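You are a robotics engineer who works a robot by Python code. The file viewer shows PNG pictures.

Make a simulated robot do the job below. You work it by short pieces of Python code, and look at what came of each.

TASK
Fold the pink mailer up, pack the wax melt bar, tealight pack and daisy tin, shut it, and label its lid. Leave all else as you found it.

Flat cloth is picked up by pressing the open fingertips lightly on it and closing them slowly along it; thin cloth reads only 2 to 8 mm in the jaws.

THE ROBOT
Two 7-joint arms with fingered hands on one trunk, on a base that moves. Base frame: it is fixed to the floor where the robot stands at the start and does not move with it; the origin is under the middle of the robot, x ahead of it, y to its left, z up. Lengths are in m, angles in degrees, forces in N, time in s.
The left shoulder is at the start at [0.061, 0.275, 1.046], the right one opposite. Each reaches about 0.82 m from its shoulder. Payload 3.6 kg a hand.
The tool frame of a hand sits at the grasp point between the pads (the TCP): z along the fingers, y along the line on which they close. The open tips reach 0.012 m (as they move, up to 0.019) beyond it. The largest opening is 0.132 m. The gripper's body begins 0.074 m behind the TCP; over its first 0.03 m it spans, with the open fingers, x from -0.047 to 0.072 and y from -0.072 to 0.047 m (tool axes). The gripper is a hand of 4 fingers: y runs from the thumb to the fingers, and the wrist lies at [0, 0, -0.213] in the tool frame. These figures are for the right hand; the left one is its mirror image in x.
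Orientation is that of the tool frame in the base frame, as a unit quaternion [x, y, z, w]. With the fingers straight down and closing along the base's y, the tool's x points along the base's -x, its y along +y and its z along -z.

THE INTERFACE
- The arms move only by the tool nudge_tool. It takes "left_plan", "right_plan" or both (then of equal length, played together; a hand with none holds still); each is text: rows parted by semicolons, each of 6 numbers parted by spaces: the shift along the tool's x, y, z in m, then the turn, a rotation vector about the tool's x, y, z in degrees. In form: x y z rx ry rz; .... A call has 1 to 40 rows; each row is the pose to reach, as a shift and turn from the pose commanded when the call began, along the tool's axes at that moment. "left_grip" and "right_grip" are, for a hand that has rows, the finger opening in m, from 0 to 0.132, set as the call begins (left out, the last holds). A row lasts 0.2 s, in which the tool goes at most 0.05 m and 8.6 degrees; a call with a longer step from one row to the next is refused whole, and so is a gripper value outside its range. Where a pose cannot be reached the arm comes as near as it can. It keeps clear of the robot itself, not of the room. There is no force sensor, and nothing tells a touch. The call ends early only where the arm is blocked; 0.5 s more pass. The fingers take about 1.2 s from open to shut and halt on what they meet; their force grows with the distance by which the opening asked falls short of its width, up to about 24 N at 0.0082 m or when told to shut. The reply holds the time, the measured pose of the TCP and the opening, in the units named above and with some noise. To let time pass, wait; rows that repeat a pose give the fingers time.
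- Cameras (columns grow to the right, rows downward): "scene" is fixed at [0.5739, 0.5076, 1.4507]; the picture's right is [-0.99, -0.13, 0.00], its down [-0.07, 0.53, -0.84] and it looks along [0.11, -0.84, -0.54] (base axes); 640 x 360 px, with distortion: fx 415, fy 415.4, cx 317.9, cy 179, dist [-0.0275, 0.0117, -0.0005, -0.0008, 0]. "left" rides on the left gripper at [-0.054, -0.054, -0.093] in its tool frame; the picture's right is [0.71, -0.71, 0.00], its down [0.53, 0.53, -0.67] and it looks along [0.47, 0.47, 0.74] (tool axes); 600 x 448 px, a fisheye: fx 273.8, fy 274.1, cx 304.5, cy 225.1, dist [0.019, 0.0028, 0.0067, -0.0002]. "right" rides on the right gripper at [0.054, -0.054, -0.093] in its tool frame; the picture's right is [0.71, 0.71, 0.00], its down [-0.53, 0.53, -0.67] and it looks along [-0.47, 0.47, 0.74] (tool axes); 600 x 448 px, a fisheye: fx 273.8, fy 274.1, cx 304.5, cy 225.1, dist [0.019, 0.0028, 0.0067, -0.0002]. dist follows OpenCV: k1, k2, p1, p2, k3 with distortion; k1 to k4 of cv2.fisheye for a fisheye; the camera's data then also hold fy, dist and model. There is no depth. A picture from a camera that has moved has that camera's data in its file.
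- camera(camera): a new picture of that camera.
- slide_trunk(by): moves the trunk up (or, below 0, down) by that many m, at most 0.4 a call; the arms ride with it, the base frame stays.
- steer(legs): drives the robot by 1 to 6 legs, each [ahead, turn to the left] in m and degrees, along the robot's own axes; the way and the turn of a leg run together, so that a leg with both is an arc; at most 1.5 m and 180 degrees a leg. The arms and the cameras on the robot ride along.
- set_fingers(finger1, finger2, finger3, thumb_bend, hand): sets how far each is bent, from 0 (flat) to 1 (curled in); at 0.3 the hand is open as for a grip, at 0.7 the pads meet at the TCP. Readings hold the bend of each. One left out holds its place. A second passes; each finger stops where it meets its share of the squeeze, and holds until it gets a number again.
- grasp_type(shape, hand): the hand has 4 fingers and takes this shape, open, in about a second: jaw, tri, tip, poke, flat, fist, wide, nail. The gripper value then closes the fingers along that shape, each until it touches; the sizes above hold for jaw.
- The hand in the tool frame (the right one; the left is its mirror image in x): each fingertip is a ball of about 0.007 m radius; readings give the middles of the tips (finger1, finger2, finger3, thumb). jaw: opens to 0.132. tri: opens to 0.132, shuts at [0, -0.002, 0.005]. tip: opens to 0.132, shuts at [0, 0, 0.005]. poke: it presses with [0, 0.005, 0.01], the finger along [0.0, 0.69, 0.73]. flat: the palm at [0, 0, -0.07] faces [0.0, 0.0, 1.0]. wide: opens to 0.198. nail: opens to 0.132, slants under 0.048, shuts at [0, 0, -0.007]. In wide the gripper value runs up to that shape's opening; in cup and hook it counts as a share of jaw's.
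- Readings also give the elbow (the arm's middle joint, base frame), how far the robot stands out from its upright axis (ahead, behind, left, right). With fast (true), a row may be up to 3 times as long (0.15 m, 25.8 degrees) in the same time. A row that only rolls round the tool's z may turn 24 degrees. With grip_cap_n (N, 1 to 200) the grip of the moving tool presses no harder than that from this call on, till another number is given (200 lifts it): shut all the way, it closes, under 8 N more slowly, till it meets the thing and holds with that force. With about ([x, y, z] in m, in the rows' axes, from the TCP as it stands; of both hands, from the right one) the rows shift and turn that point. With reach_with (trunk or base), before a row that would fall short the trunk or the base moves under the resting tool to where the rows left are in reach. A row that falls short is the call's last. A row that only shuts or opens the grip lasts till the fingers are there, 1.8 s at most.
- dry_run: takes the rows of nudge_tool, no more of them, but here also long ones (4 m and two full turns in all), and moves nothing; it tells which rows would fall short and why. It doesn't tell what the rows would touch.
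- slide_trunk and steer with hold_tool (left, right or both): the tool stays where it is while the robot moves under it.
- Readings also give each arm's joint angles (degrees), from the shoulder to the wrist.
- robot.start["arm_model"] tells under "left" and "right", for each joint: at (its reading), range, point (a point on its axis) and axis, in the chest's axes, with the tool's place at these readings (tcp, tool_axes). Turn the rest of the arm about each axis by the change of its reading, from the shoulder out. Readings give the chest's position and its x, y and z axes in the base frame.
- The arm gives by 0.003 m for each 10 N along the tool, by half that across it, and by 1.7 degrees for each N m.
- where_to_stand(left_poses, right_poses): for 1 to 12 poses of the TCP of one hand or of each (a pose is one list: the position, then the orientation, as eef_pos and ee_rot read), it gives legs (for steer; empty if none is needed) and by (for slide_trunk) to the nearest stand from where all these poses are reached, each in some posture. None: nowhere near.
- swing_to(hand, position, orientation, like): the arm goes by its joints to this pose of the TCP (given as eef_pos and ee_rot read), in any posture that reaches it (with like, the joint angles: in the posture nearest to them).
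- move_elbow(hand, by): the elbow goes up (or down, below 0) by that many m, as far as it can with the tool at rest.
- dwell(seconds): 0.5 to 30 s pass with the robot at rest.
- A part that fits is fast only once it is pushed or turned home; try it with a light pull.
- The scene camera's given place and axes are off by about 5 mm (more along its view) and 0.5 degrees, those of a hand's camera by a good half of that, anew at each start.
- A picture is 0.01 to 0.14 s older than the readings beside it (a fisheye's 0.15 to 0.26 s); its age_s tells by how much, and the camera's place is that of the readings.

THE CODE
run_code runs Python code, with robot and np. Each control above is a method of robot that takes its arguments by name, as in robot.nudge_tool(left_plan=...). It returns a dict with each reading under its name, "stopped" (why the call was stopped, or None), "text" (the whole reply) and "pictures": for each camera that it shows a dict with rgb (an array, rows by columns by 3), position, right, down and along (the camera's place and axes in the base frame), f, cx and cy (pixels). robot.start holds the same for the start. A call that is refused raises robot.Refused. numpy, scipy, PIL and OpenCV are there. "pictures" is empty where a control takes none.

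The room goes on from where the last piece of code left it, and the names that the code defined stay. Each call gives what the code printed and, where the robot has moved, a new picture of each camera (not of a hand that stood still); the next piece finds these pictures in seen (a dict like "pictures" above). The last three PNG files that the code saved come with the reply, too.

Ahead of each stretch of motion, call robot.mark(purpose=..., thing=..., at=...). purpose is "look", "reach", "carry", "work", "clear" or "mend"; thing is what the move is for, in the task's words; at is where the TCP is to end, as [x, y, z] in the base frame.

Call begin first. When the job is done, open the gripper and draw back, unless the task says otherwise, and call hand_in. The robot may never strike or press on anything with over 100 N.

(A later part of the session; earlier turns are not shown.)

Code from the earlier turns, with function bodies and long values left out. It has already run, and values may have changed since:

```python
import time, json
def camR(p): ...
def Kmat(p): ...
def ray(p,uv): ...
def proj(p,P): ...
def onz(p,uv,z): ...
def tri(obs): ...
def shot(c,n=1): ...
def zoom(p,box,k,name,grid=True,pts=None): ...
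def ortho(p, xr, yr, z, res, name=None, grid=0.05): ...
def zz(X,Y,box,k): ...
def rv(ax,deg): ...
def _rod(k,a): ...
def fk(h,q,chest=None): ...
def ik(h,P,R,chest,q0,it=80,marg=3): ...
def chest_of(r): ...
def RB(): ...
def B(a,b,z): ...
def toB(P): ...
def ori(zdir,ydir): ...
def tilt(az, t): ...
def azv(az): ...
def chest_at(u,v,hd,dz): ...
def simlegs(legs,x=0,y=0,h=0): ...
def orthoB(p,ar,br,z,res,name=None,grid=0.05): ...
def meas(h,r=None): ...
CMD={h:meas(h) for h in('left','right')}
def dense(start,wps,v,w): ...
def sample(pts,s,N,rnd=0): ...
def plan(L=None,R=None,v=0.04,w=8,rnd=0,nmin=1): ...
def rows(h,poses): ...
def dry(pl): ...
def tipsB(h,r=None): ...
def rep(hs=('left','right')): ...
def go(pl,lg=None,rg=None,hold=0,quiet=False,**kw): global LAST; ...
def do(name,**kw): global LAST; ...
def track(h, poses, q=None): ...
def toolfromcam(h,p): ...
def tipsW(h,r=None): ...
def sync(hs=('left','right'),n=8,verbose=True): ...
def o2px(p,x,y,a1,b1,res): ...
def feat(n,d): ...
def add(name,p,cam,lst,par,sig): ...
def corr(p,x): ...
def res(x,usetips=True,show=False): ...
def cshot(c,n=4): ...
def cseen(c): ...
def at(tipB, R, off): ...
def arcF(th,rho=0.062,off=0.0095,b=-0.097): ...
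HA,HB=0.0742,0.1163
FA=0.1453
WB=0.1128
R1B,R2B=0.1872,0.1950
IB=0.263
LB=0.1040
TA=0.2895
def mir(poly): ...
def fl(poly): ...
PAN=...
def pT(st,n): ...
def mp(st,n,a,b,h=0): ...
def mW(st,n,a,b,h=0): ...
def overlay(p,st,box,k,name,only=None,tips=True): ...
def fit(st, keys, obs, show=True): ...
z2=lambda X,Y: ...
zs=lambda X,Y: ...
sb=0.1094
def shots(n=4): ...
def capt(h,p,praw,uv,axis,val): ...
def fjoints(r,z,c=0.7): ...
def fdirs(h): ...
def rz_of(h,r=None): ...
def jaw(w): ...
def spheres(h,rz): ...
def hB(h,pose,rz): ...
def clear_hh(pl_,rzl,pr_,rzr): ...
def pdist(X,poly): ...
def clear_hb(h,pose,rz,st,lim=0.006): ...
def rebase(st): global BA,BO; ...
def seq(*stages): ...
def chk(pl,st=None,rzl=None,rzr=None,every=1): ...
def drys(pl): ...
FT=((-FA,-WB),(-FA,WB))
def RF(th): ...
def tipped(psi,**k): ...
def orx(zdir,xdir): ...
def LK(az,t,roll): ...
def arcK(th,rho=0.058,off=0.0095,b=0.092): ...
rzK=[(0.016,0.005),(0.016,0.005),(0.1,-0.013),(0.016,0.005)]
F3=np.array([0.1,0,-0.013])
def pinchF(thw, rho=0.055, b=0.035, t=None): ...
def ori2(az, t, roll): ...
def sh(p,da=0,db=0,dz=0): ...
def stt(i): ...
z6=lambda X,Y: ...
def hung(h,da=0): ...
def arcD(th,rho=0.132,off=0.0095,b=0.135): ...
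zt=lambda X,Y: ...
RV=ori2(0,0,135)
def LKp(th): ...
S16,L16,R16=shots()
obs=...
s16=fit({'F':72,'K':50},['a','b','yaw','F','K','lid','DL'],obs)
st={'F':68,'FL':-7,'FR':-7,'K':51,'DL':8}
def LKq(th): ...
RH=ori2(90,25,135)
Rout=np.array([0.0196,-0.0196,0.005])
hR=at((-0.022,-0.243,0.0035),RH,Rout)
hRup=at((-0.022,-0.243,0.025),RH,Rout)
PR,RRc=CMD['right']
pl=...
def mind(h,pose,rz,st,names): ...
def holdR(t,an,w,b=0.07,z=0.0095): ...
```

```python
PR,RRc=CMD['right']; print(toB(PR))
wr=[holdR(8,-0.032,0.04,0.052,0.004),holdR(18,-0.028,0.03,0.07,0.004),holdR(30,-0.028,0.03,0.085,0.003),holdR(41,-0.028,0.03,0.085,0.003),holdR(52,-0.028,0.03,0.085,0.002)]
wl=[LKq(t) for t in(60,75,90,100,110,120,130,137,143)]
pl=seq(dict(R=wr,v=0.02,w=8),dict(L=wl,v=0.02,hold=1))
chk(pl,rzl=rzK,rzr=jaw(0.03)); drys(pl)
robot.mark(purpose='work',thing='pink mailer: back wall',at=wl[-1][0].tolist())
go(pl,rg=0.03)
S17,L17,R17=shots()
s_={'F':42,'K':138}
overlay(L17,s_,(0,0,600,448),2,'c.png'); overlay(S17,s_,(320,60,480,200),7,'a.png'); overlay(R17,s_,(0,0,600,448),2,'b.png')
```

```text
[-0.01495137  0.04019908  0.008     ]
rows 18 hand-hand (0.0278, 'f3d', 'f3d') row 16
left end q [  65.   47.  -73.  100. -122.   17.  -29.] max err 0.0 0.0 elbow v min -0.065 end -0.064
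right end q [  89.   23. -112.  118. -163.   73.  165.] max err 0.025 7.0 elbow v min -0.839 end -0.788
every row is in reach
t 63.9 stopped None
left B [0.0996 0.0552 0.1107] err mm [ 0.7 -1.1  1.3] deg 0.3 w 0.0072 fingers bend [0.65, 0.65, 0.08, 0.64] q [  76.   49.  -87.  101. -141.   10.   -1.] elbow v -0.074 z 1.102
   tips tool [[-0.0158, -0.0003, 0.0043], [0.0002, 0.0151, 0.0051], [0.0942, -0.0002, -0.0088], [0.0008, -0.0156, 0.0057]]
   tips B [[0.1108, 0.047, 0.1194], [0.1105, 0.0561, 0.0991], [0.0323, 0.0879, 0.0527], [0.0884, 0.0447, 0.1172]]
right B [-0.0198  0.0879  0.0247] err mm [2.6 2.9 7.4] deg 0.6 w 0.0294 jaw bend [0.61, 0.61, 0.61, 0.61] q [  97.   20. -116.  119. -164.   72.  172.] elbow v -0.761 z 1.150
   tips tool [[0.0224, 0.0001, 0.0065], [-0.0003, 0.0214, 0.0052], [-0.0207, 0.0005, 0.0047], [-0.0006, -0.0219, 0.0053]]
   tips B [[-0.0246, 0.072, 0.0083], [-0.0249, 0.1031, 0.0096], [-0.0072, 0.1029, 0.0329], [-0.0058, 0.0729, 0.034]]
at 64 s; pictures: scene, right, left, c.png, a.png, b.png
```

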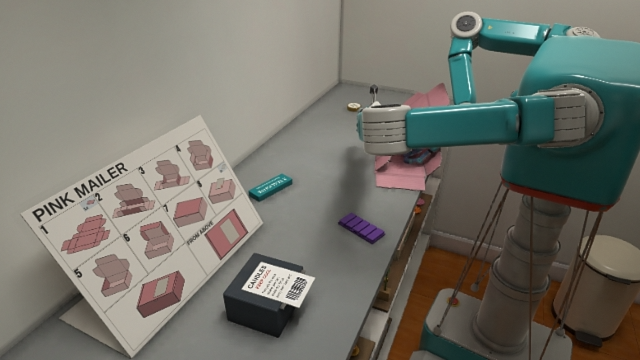

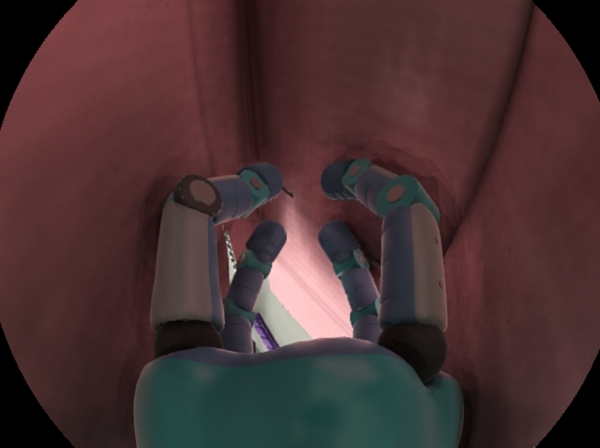

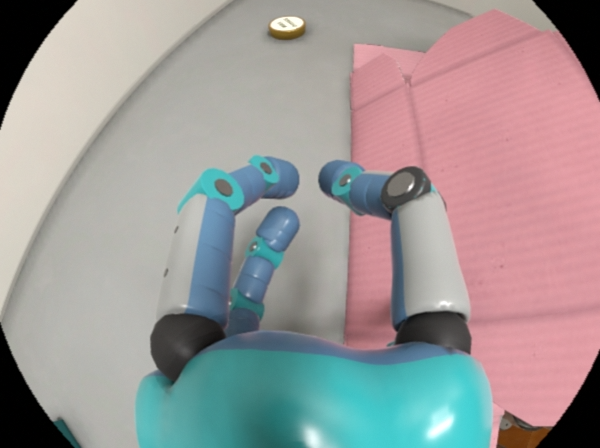

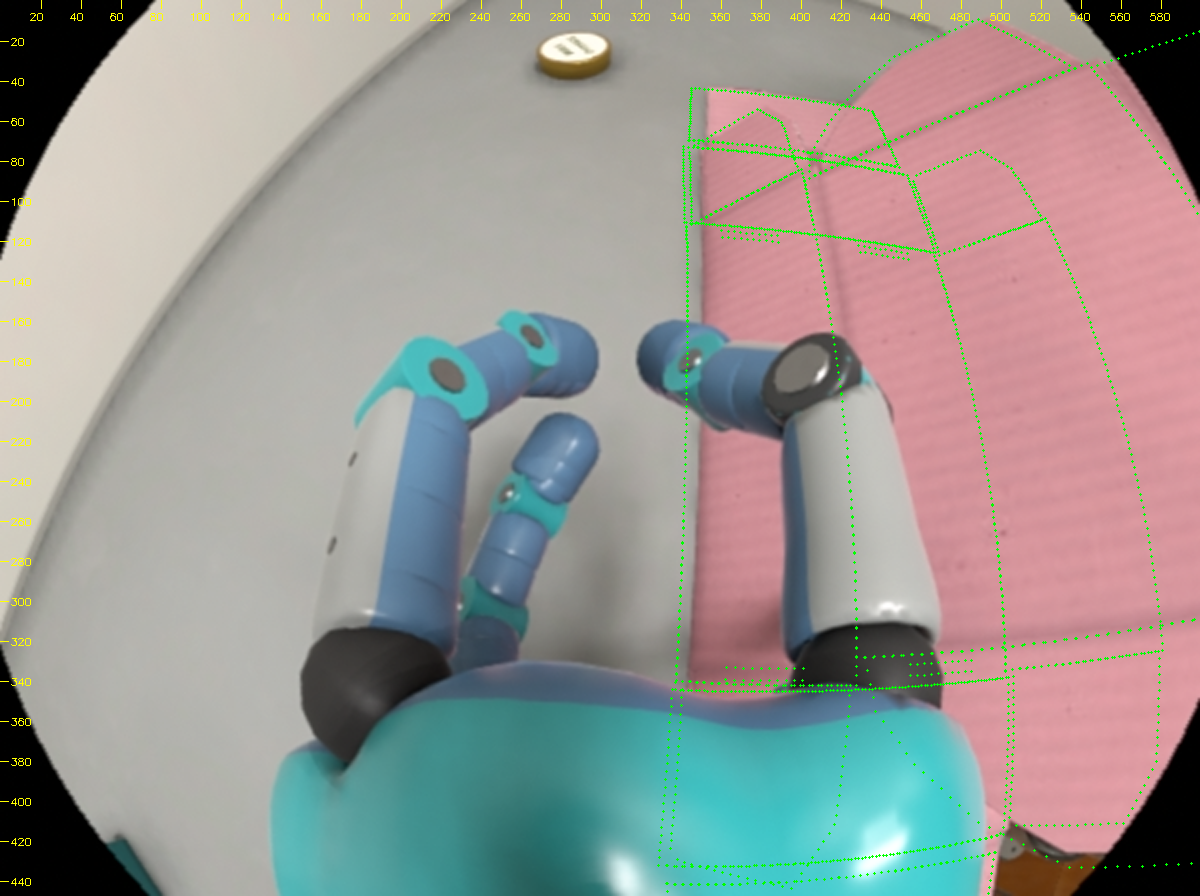

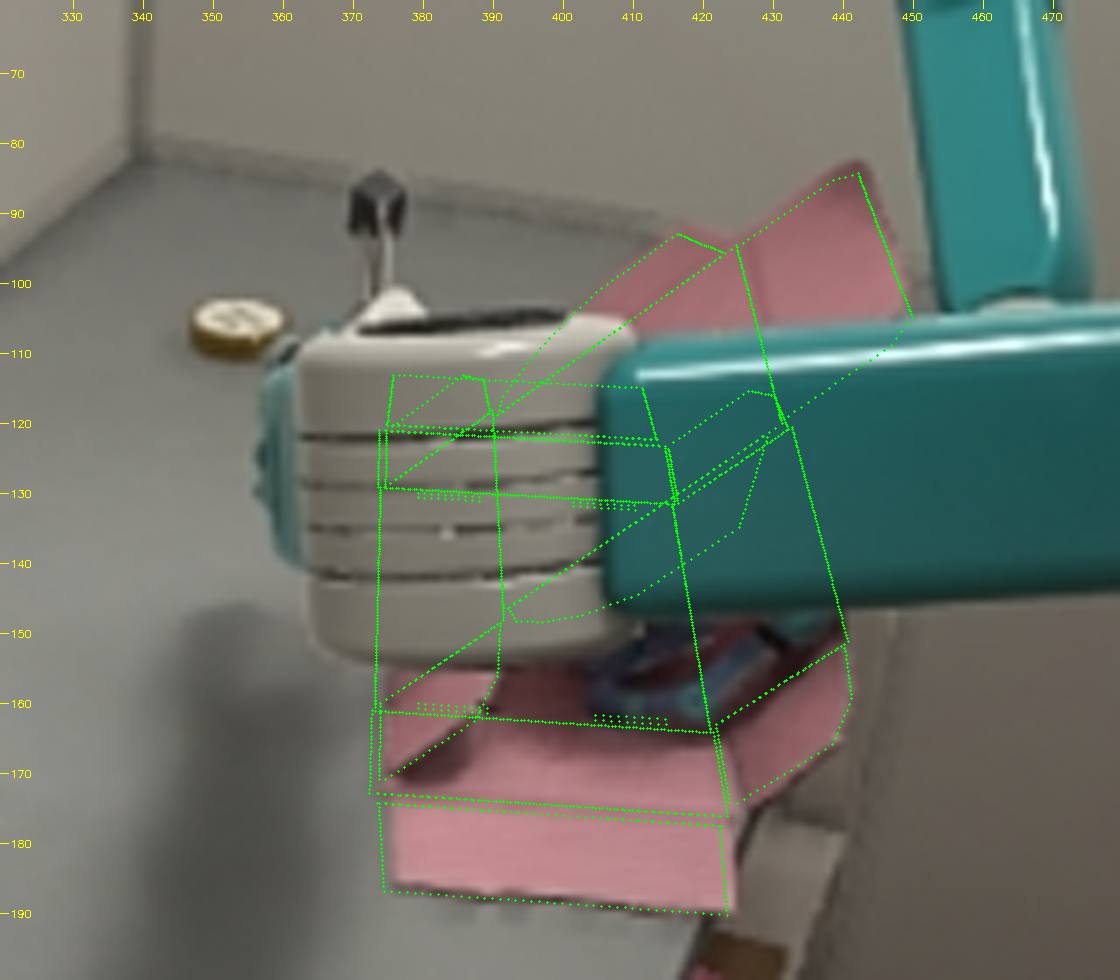

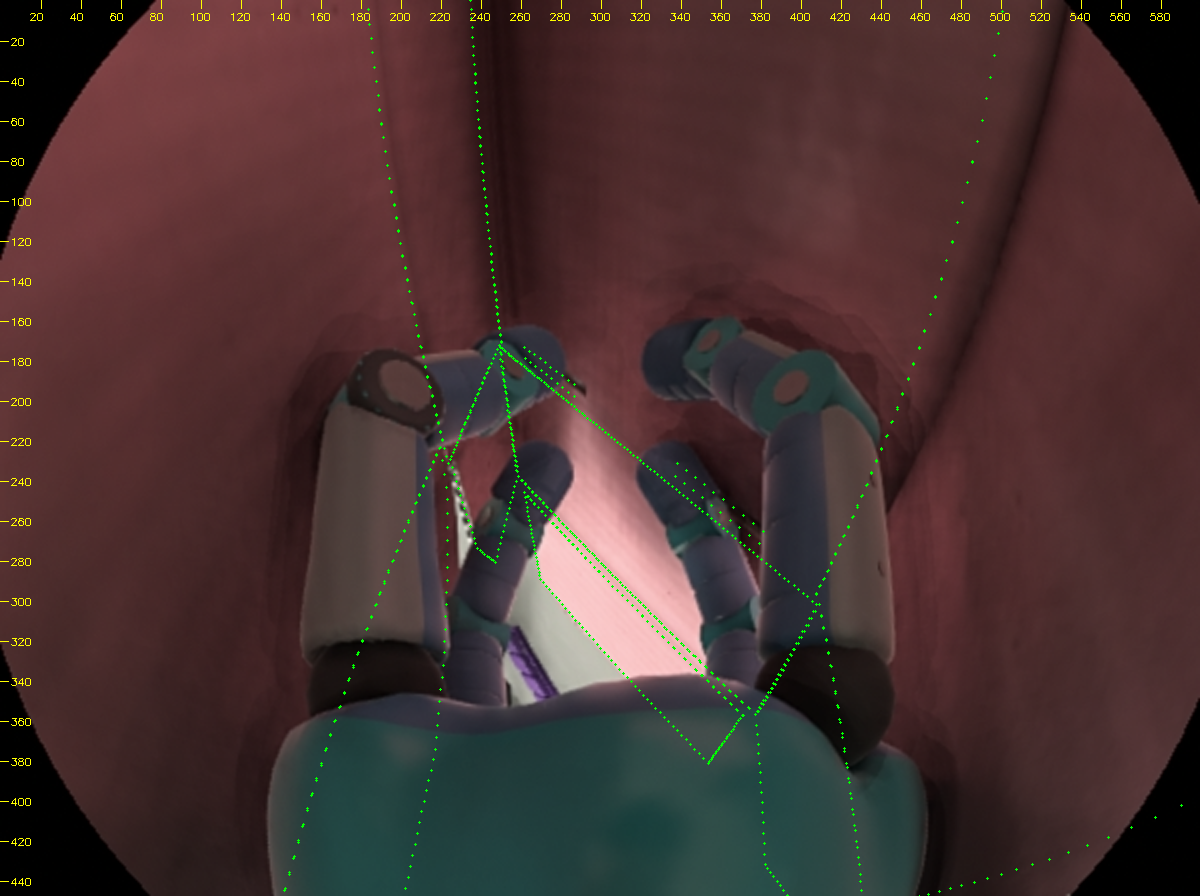

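```python
st=rebase({'a':-0.004}); 
def LKr(th,b=0.094): return at(arcK(th,0.062,0.0095,b),LK(np.interp(th,[15,60,100,140],[-67,-78,-82,-85]),np.interp(th,[15,60,140],[75,70,64]),np.interp(th,[45,100,148],[15,25,50])),F3)
wl=[LKr(t) for t in(128,115,100,85,70,55)]+[LKr(45,0.125)]
HR=(B(0.0,-0.05,0.008),RV)
wr=[holdR(44,-0.026,0.05,0.08,0.022),(B(-0.012,0.04,0.045),ori2(0,22,135)),(B(0,-0.045,0.035),RV)]
pl=seq(dict(L=wl[:3],v=0.025),dict(L=wl[3:],R=wr,v=0.025,rnd=1),dict(R=[HR],v=0.014))
chk(pl,rzl=rzK,rzr=jaw(0.09)); drys(pl)
print([clear_hb('left',p,rzK,{'K':60}) for p in pl['left'][-1:]])
```

```text
rows 13 hand-hand (0.0318, 'f3d', 'f3d') row 0
left end q [  71.   53.  -96.   83. -105.  -15.   -5.] max err 0.0 0.0 elbow v min -0.076 end -0.049
right end q [ 86.  34. -93.  82. -88.  69.  85.] max err 0.0147 4.1 elbow v min -0.852 end -0.846
every row is in reach
[[]]
at 64 s; pictures: scene
```

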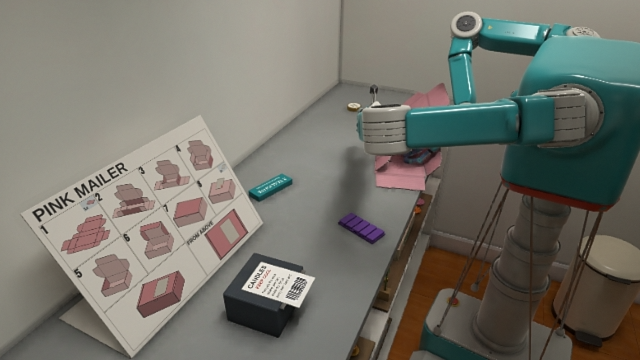

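```python
robot.mark(purpose='clear',thing='pink mailer: back wall',at=wl[-1][0].tolist())
pl=seq(dict(L=wl[:5],v=0.025),dict(L=wl[5:],R=wr[:2],v=0.025,rnd=1))
go(pl,quiet=True)
robot.mark(purpose='reach',thing='pink mailer: hold the base',at=HR[0].tolist())
go(seq(dict(R=[wr[2]],v=0.03),dict(R=[HR],v=0.014)),rg=0.09); rep(('left',))
S18,L18,R18=shots()
s_={'F':68,'K':62}
overlay(L18,s_,(0,0,600,448),2,'c.png'); overlay(S18,s_,(300,40,480,200),6,'a.png'); overlay(R18,s_,(0,0,600,448),2,'b.png')
```

```text
t 67.7 stopped None
right B [ 0.0002 -0.0501  0.0148] err mm [ 0.2 -0.1  6.8] deg 0.3 w 0.0892 jaw bend [0.43, 0.43, 0.44, 0.43] q [  98.   32. -110.   83.  -74.   57.   83.] elbow v -0.822 z 1.178
   tips tool [[0.0513, 0.0003, 0.0045], [-0.0001, 0.0525, 0.005], [-0.0501, 0.0004, 0.0055], [-0.0012, -0.0522, 0.0046]]
   tips B [[-0.0366, -0.0858, 0.0102], [-0.0365, -0.0126, 0.0099], [0.0357, -0.0147, 0.0094], [0.0377, -0.0865, 0.0101]]
t 67.7 stopped None
left B [0.2225 0.1323 0.0611] err mm [-0.8  1.   1.5] deg 0.6 w 0.0072 fingers bend [0.65, 0.65, 0.05, 0.64] q [  63.   53.  -83.   84. -126.   -7.    9.] elbow v -0.036 z 1.056
   tips tool [[-0.0158, -0.0003, 0.0043], [0.0002, 0.0151, 0.0051], [0.0974, 0.0002, -0.0106], [0.0008, -0.0156, 0.0057]]
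   tips B [[0.2385, 0.1312, 0.064], [0.2262, 0.1332, 0.0456], [0.1272, 0.1242, 0.0396], [0.2205, 0.1212, 0.0733]]
at 68 s; pictures: scene, right, left, c.png, a.png, b.png
```

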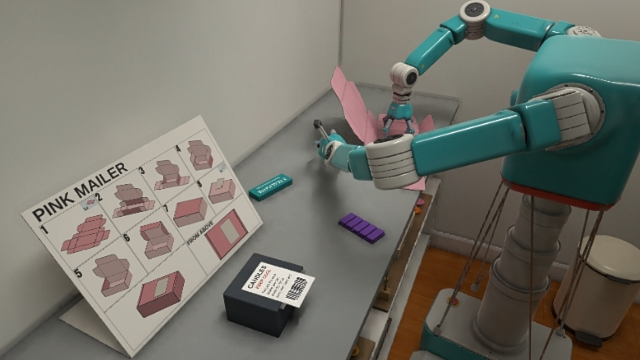

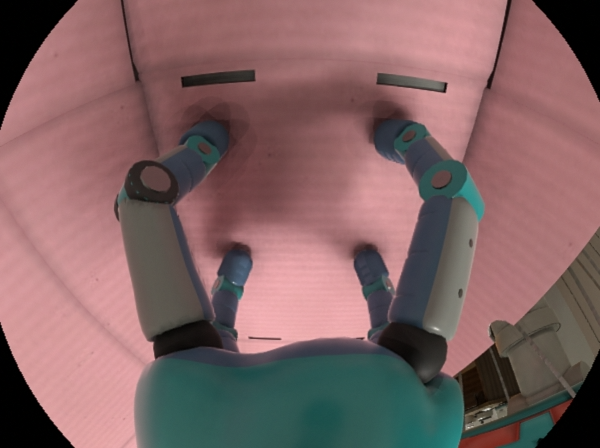

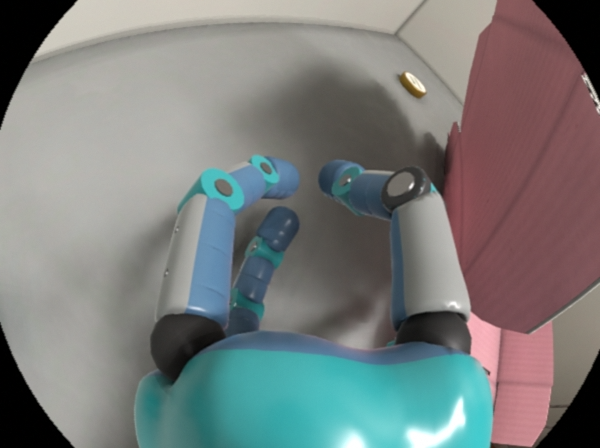

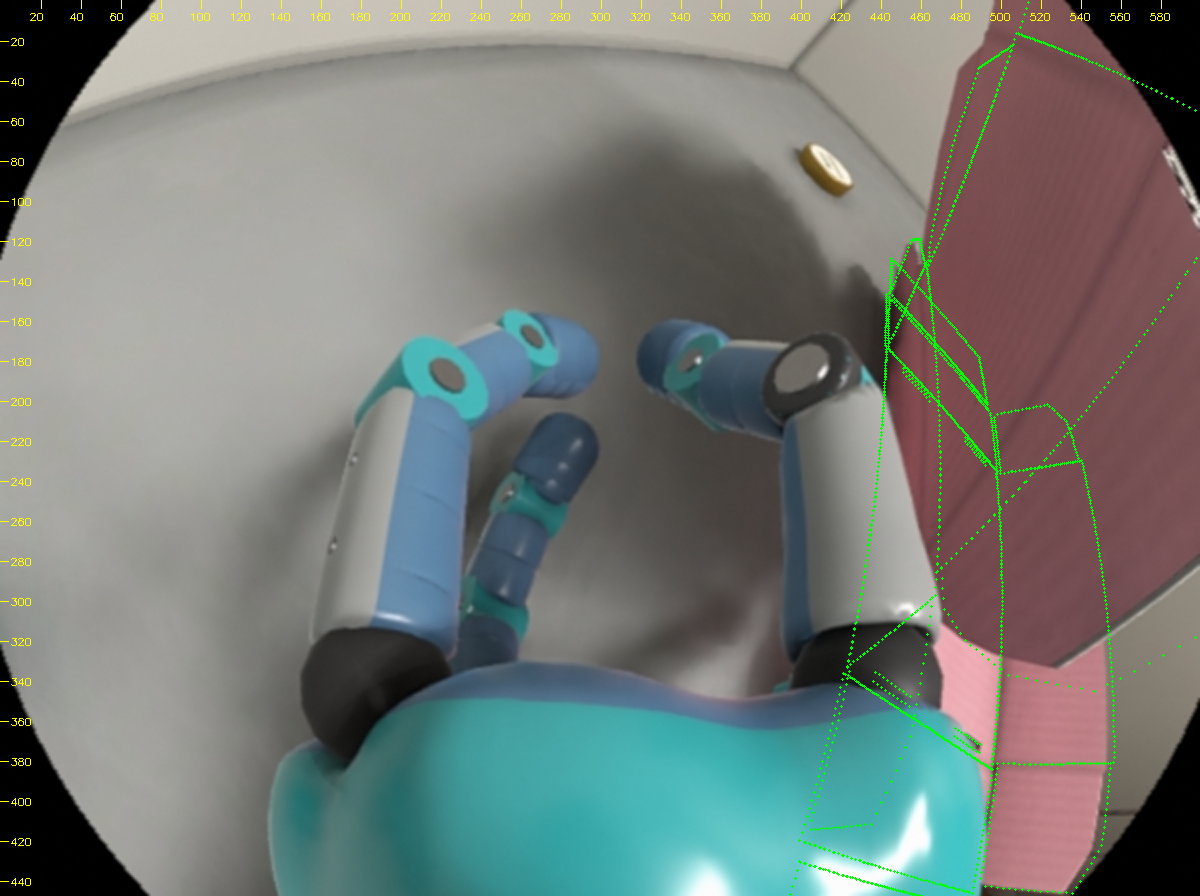

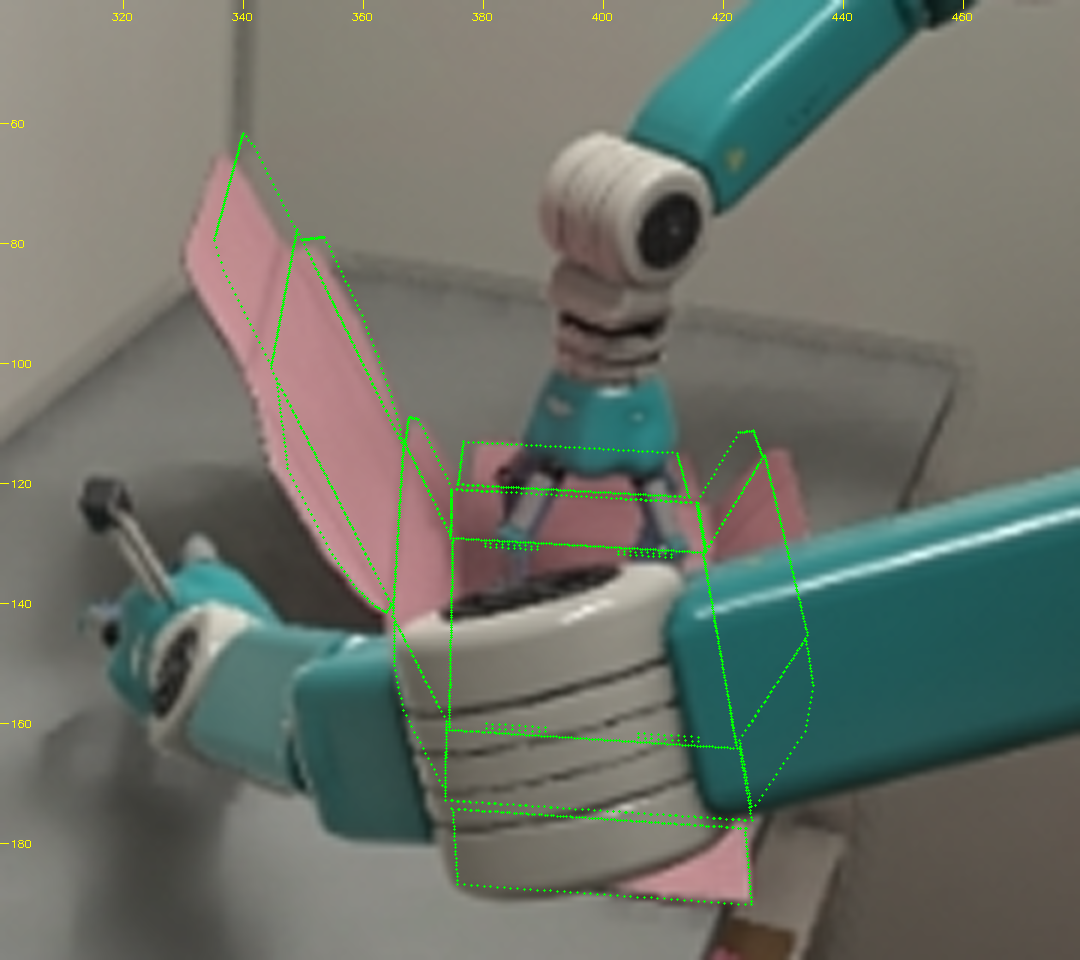

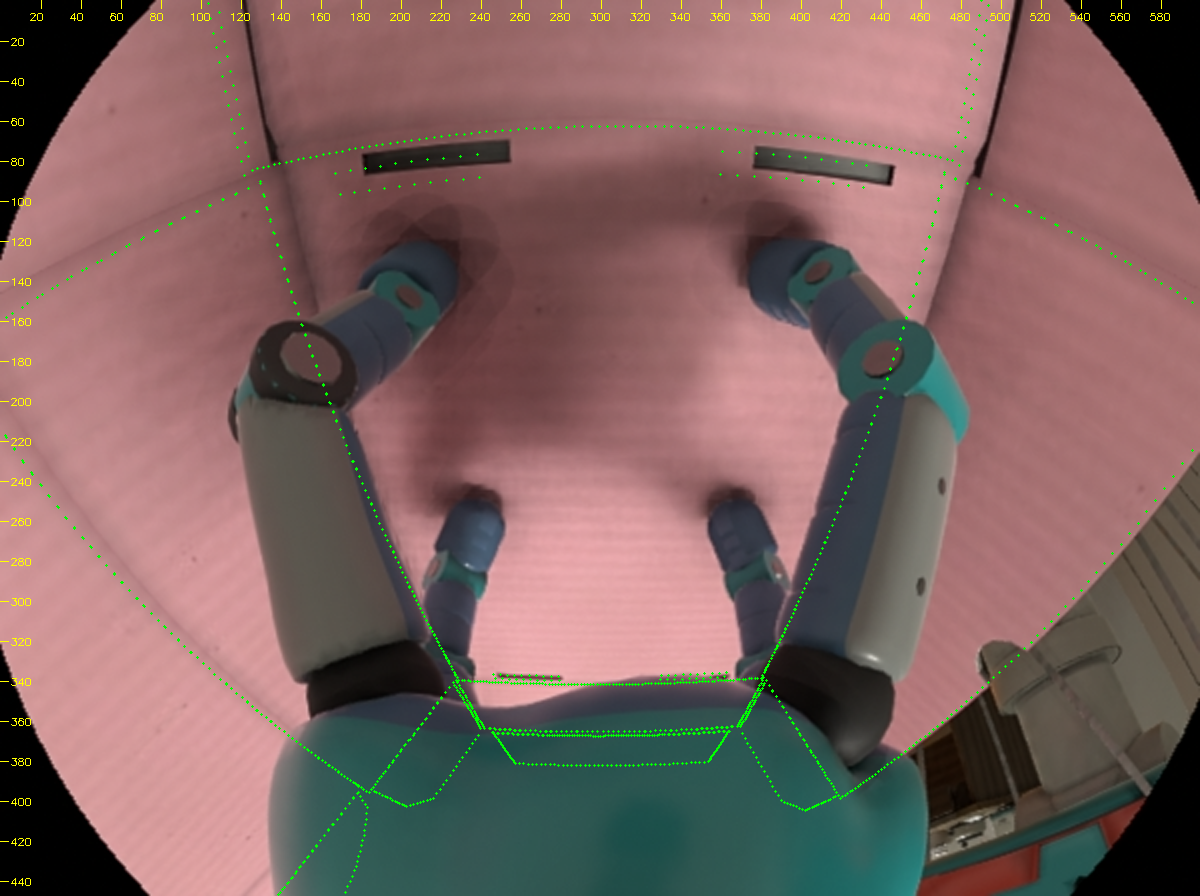

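```python
z7=lambda X,Y:zz(X,Y,(300,40),6)
obs=[(R18,'base',0.055,-sb,z2(362,165)),(R18,'base',0.024,-sb,z2(511,151)),(R18,'base',-0.024,-sb,z2(753,157)),(R18,'base',-0.055,-sb,z2(893,176)),(R18,'base',0.055,sb,z2(498,676)),(R18,'base',0.024,sb,z2(562,679)),
(R18,'F',-FA,-0.0105,z2(1022,648)),(R18,'F',*FT,z2(1150,513)),(S18,'FR',-0.1278,-0.1829,z7(785,450)),(L18,'F',-FA,WB,z2(1106,764)),(L18,'F',-FA,-WB,z2(1075,462)) if False else (L18,'FL',-0.1278,0.1829,z2(1066,893)),
(S18,'T',0.351,0.096,z7(181,262)),(S18,'T',0.351,-0.096,z7(220,155)),(L18,'DL',0.212,0.167,z2(1057,667)),(L18,'lid',TA,-LB,z2(985,45)),(R18,'lid',(FA,-0.1),(FA,0.1),z2(60,510)),(S18,'IL',-0.0686,IB,z7(750,901))]
s18=fit({'F':68,'K':60},['a','b','yaw','F','K','lid','DL','FL','FR'],obs)
print(clear_hb('left',meas('left'),rz_of('left'),s18,0.02))
overlay(S18,s18,(300,40,480,200),6,'a.png')
```

```text
{'a': -0.0041, 'b': -0.0021, 'yaw': -1.1, 'F': 56.9, 'K': 70.8, 'lid': -19.8, 'DL': -4.8, 'FL': -5.1, 'FR': -10.5} res [0.5 1.6 0.2 0.8 1.1 1.4 2.7 1.2 0.8 3.5 0.6 3.3 1.3 1.  5.1 5.3 0.5]
[]
at 68 s; pictures: a.png
```

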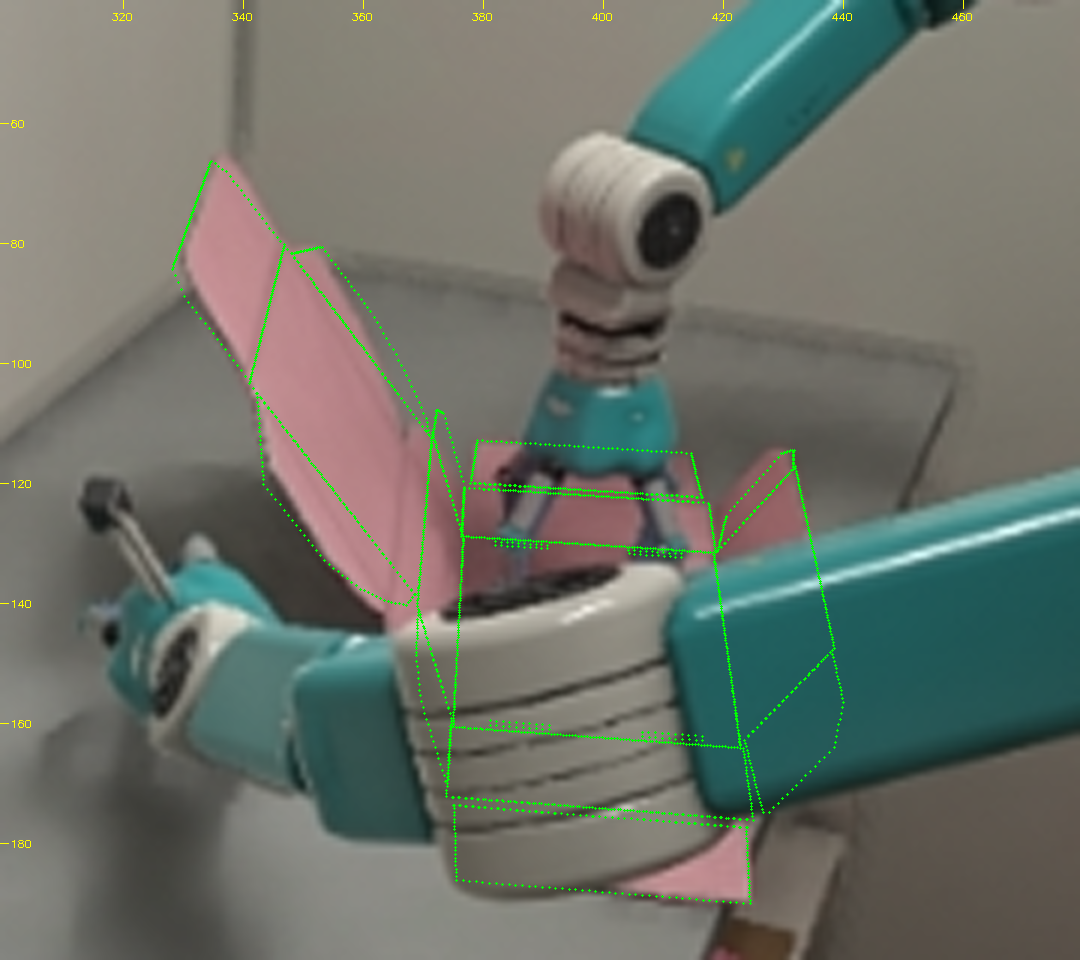

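```python
obs=[o for o in obs if not(o[0] is R18 and o[1]=='lid')]+[(S18,'lid',(FA,-0.1),(FA,0.1),z7(404,450)),(S18,'lid',(FA,-0.1),(FA,0.1),z7(394,590))]
s18=fit({'F':60,'K':60},['a','b','yaw','F','K','lid','DL','FL','FR'],obs)
overlay(S18,s18,(300,40,480,200),6,'a.png'); overlay(L18,s18,(400,0,600,448),3,'c.png'); overlay(R18,s18,(400,0,600,448),3,'b.png')
```

```text
{'a': -0.0045, 'b': -0.002, 'yaw': -0.9, 'F': 57.2, 'K': 65.9, 'lid': -12.7, 'DL': -3.0, 'FL': -6.1, 'FR': -10.7} res [0.8 1.3 0.2 0.5 1.  1.7 3.1 1.4 0.8 3.6 0.5 2.5 0.6 1.8 6.6 0.6 2.8 2.4]
at 68 s; pictures: a.png, c.png, b.png
```

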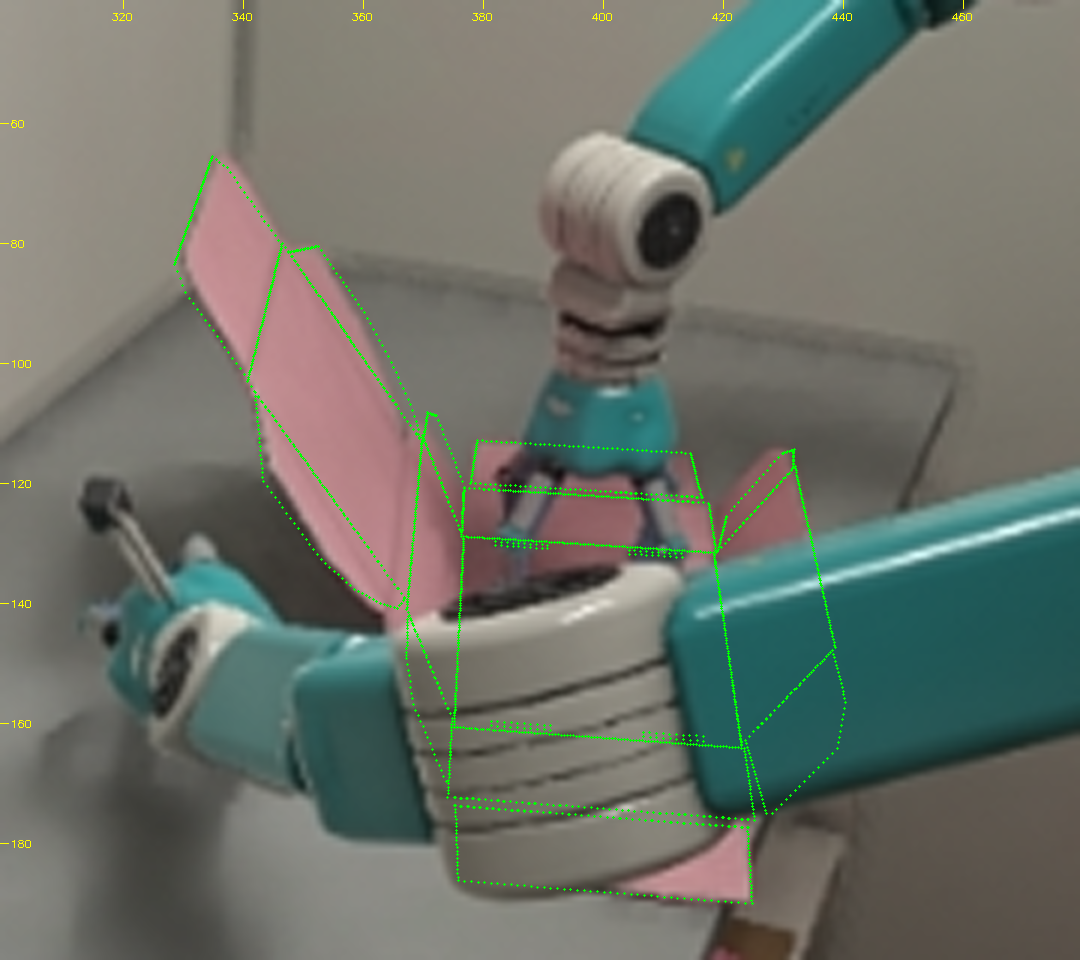

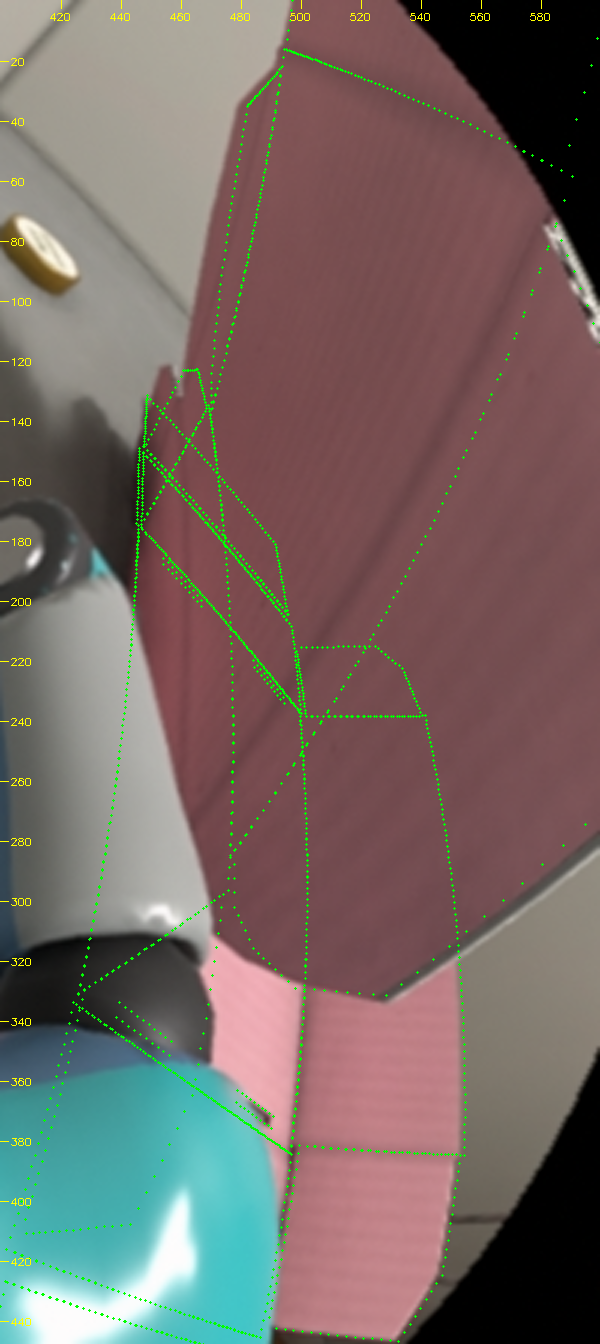

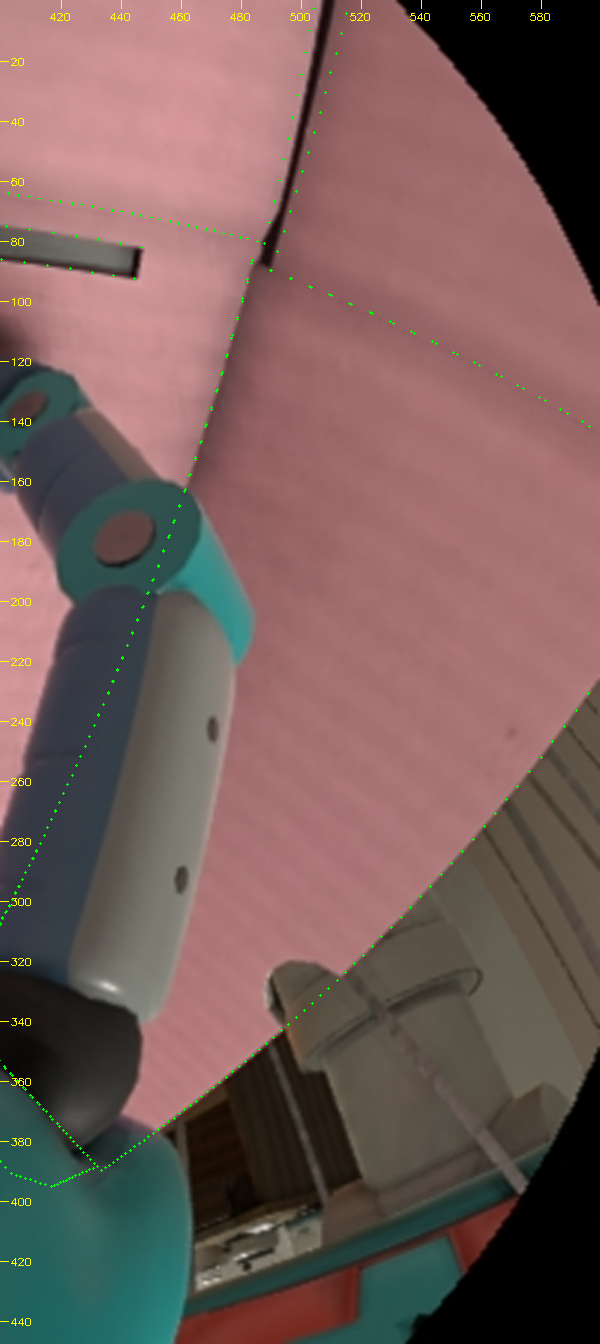

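```python
st=rebase(s18); st={'F':57,'K':60,'lid':-4,'FL':-7,'FR':-8,'KL':-3,'KR':-3}
def outline(poly,step=0.004):
    V=np.array(poly+[poly[0]]); return np.concatenate([np.linspace(u,w,max(2,int(np.linalg.norm(u-w)/step)+1))[:-1] for u,w in zip(V,V[1:])])
def rx_(t): c,s=np.cos(t),np.sin(t); return np.array([[1,0,0],[0,c,-s],[0,s,c]])
def ry_(t): c,s=np.cos(t),np.sin(t); return np.array([[c,0,s],[0,1,0],[-s,0,c]])
SN=['F','K','FL','KL','OL','SL','IL']
def frames(q):
    def ch(R,t,Ri,p): p=np.array(p); return R@Ri,t+R@(p-Ri@p)
    b=(np.eye(3),np.array([0,0,0.002]))
    F=ch(*b,ry_(q[0]),[-HA,0,0]); K=ch(*b,ry_(-q[1]),[HA,0,0]); O=ch(*b,rx_(q[4]),[0,HB,0]); S=ch(*O,rx_(q[5]),[0,R1B,0])
    return [F,K,ch(*F,rx_(q[2]),[0,WB,0]),ch(*K,rx_(q[3]),[0,WB,0]),O,S,ch(*S,rx_(q[6]),[0,R2B,0])]
_PO=[np.array(PAN[n][3]) for n in SN]
_EO=[np.c_[outline(PAN[n][3]),np.zeros(len(outline(PAN[n][3])))] for n in('FL','KL')]
_IE=np.array([[0.04,IB+0.003,0],[-0.04,IB+0.003,0]])
def closest(X,V):
    W=np.roll(V,-1,0); E=W-V; Q=X[:,None,:2]-V[None]
    t=np.clip((Q*E).sum(2)/(E*E).sum(1),0,1); C=V[None]+t[...,None]*E; D=np.linalg.norm(X[:,None,:2]-C,axis=2); i=D.argmin(1)
    cr=E[None,:,0]*Q[...,1]-E[None,:,1]*Q[...,0]; ins=(cr>=0).all(1)|(cr<=0).all(1)
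    c=np.where(ins[:,None],X[:,:2],C[np.arange(len(X)),i]); return np.c_[c,np.zeros(len(X))],ins
class Sim:
    def __init__(s,ang,rest,mx,kL=1.3,mu=0.4,muf=0.45):
        s.q=np.radians(np.array(ang,float)); s.rest=np.radians(np.array(rest,float)); s.mx=np.radians(np.array(mx,float)); s.mu=mu; s.muf=muf
        s.k0=kL*np.array([0.226,0.226,0.066,0.066,0.151,0.144,0.143]); s.A=None; s.con=[]; s.F=np.zeros(3); s.Fn={}
    def contacts(s,q,A,rad,m=0.0025):
        fr=frames(q); C=[]
        for j in range(7):
            R,t=fr[j]; X=(A-t)@R; c,_=closest(X,_PO[j]); d=X-c; D=np.linalg.norm(d,axis=1); g=D-rad-0.00075
            for i in np.argsort(g)[:6]:
                if g[i]<m: C.append((('h',i,j),j,c[i],R@d[i]/D[i],-1,i,g[i],s.muf))
        for e in(0,1):
            R,t=fr[2+e]; W=_EO[e]@R.T+t
            for j in(4,5,6):
                Rj,tj=fr[j]; X=(W-tj)@Rj; c,ins=closest(X,_PO[j]); g=np.where(ins&(X[:,2]>-0.002),X[:,2]-0.0015,9)
                for i in np.argsort(g)[:3]:
                    if g[i]<m: C.append((('e',e,i,j),j,c[i],Rj[:,2],2+e,_EO[e][i],g[i],s.mu))
            g=W[:,2]-0.003; i=g.argmin()
            if g[i]<m: C.append((('b',e,i),-2,W[i]*[1,1,0],np.array([0,0,1.]),2+e,_EO[e][i],g[i],s.mu))
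        R,t=fr[6]; W=_IE[0]@R.T+t
        if W[2]-0.00275<m and not(0.1078<W[1]<0.1112): C.append((('t',),-2,W*[1,1,0],np.array([0,0,1.]),6,_IE[0],W[2]-0.00275,s.mu))
        return C
    ANC={0:[0],1:[1],2:[0,2],3:[1,3],4:[4],5:[4,5],6:[4,5,6]}
    def jac(s,fr,j,P):
        J=np.zeros((3,7)); ax=[[0,1,0],[0,-1,0],[1,0,0],[1,0,0],[1,0,0],[1,0,0],[1,0,0]]; pt=[[-HA,0,0],[HA,0,0],[0,WB,0],[0,WB,0],[0,HB,0],[0,R1B,0],[0,R2B,0]]
        for k in s.ANC[j]:
            R,t=fr[k]; J[:,k]=np.cross(R@ax[k],P-(R@pt[k]+t))
        return J
    def step(s,A,rad):
        dA=A-(s.A if s.A is not None else A); s.A=A; q0=s.q; fr=frames(q0); C=s.contacts(q0,A,rad)
        k=s.k0*(1+2*np.exp(-(np.degrees(s.mx)/15)**2)); tau=-k*(q0-s.rest); tau[1]-=0.046*np.cos(q0[1]); D=k+0.03
        dq=tau/D
        if C:
            Js=[];u0=[];N=[];G=[];MU=[];KC=[]
            for key,j,c,n,j2,p2,g,mu in C:
                J=np.zeros((3,7)); u=np.zeros(3)
                if j>=0: J-=s.jac(fr,j,fr[j][0]@c+fr[j][1])
                if j2>=0: J+=s.jac(fr,j2,fr[j2][0]@p2+fr[j2][1])
                else: u=dA[p2]; g=g-n@u
                Js.append(J);u0.append(u);N.append(n);G.append(g);MU.append(mu);KC.append(2500 if j2<0 else 2e4)
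            Js=np.array(Js);u0=np.array(u0);N=np.array(N);G=np.array(G);MU=np.array(MU);KC=np.array(KC)
            f=np.array([s.con_.get(c[0],np.zeros(3)) for c in C]) if hasattr(s,'con_') else np.zeros((len(C),3))
            W=np.einsum('cik,k,cjk->cij',Js,1/D,Js); wn=np.einsum('ci,cij,cj->c',N,W,N); wt=np.trace(W,axis1=1,axis2=2)+1e-4
            dq=(tau+np.einsum('cik,ci->k',Js,f))/D
            for it in range(40):
                ch=0
                for c in range(len(C)):
                    u=u0[c]+Js[c]@dq; fn=f[c]@N[c]; ft=f[c]-fn*N[c]; un=u@N[c]
                    fn=max(0,fn-(G[c]+un+fn/KC[c])/(wn[c]+1/KC[c])); ft=ft-(u-un*N[c])/wt[c]; l=np.linalg.norm(ft)
                    if l>MU[c]*fn: ft*=MU[c]*fn/max(l,1e-12)
                    d=fn*N[c]+ft-f[c]; f[c]+=d; dq=dq+Js[c].T@d/D; ch=max(ch,abs(d).max())
                if ch<0.01: break
            s.con_={c[0]:x for c,x in zip(C,f)}; s.F=-sum((x for c,x in zip(C,f) if c[0][0]=='h'),np.zeros(3))
        else: s.con_={}; s.F=np.zeros(3)
        dq*=min(1,0.035/max(abs(dq).max(),1e-9)); s.q=q0+dq
        up=s.q>s.mx; s.mx=np.maximum(s.mx,s.q); s.rest=np.where(up,np.maximum(s.rest,0.54*(s.mx-np.radians(9))),s.rest)
    def st(s): return {**dict(zip(SN,np.degrees(s.q))),'lid':-4}
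    def desc(s,names):
        o={}
        for k,x in s.con_.items():
            if np.linalg.norm(x)>0.05:
                n=('%s>%s'%(names[k[1]][:2],SN[k[2]]) if k[0]=='h' else '%s|%s'%(SN[2+k[1]],SN[k[3]]) if k[0]=='e' else k[0]); o[n]=o.get(n,0)+np.linalg.norm(x)
        return ' '.join('%s %.1f'%kv for kv in o.items())
def runsim(sim,wps,show=True,h='left',ds=0.0008):
    # wps: (pose, opening, label)
    prev=None; log=[]
    for pose,w,lab in wps:
        if prev is not None:
            pts,s_=dense(prev[0],[pose],ds,0.8); N=max(int(s_[-1])+1,int(abs(w-prev[1])/2/ds)+1,3)
            for i,p in enumerate(sample(pts,s_,N)):
                ww=prev[1]+(w-prev[1])*(i+1)/N; A,rad,na=hB(h,p,jaw(round(ww/0.0005)*0.0005))
                if h=='right': A=A*[1,-1,1]
                sim.step(A,rad)
            for _ in range(4): sim.step(A,rad)
            tb=frames(sim.q)[6]; tb=tb[0]@_IE[0]+tb[1]
            if show: print(lab,np.degrees(sim.q).round(),'F',sim.F.round(1),'tab',tb[1:].round(4),sim.desc(na))
            log.append((pose,w,sim.st()))
        prev=(pose,w)
    return log
def earpt(which,E,wall,r=0.034,l=0.054,off=0.0155,side=1):
    sg=1 if which=='K' else -1; W=np.radians(wall); E=np.radians(E)
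    d=np.array([sg*np.cos(W),0,np.sin(W)]); n=np.array([-sg*np.sin(W),0,np.cos(W)]); bb=np.array([0,side,0.])
    return np.array([sg*HA,side*WB,0.002])+r*d+l*(np.cos(E)*bb+np.sin(E)*n)+off*(np.sin(E)*bb-np.cos(E)*n)
RE=ori2(-90,62,45); T0=[0,0,0.005]
sim=Sim([57,60,-7,-3,0,0,0],[57,64,-7,-3,0,0,0],[145,137,20,15,0,0,0]); t=time.time()
wp=[(at(earpt('K',E,60,np.interp(E,[0,60],[0.045,0.034])),RE,T0),0.002,'KL %d'%E) for E in(-15,15,45,75,105,130,150,165,120,60)]
lg=runsim(sim,wp); print(time.time()-t)
```

```text
KL 15 [58. 66. -3. 23.  0.  0.  0.] F [-0.5 -0.1 -0.1] tab [0.266  0.0027] th>KL 0.5 b 0.7
KL 45 [58. 66. -3. 46.  0.  0.  0.] F [-0.5 -0.3  0.2] tab [0.266  0.0027] th>KL 0.6 b 0.7
KL 75 [58. 66. -3. 71.  0.  0.  0.] F [-0.7 -0.8  0.3] tab [0.266  0.0027] th>KL 1.1 b 0.7
KL 105 [ 58.  64.  -3. 101.   0.   0.   0.] F [-0.4 -1.6  0.1] tab [0.266  0.0027] f1>KL 1.7 b 0.7
KL 130 [ 58.  58.  -3. 124.   0.   0.   0.] F [ 0.2 -1.8 -0.3] tab [0.266  0.0027] f1>KL 1.8 b 0.7
KL 150 [ 58.  53.  -3. 143.   0.   0.   0.] F [ 0.8 -2.  -0.8] tab [0.266  0.0027] f2>KL 2.3 b 0.7
KL 165 [ 58.  46.  -3. 157.   0.   0.   0.] F [ 1.4 -2.2 -1.5] tab [0.266  0.0027] f2>KL 3.0 b 0.7
KL 120 [ 58.  53.  -3. 114.   0.   0.   0.] F [ 0.6 -0.6 -0.4] tab [0.266  0.0027] f1>KL 1.0 b 0.7
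KL 60 [58. 59. -3. 80.  0.  0.  0.] F [-0. -0. -0.] tab [0.266  0.0027] b 0.7
2.3536620140075684
at 68 s; pictures: none, as the robot has not moved
```

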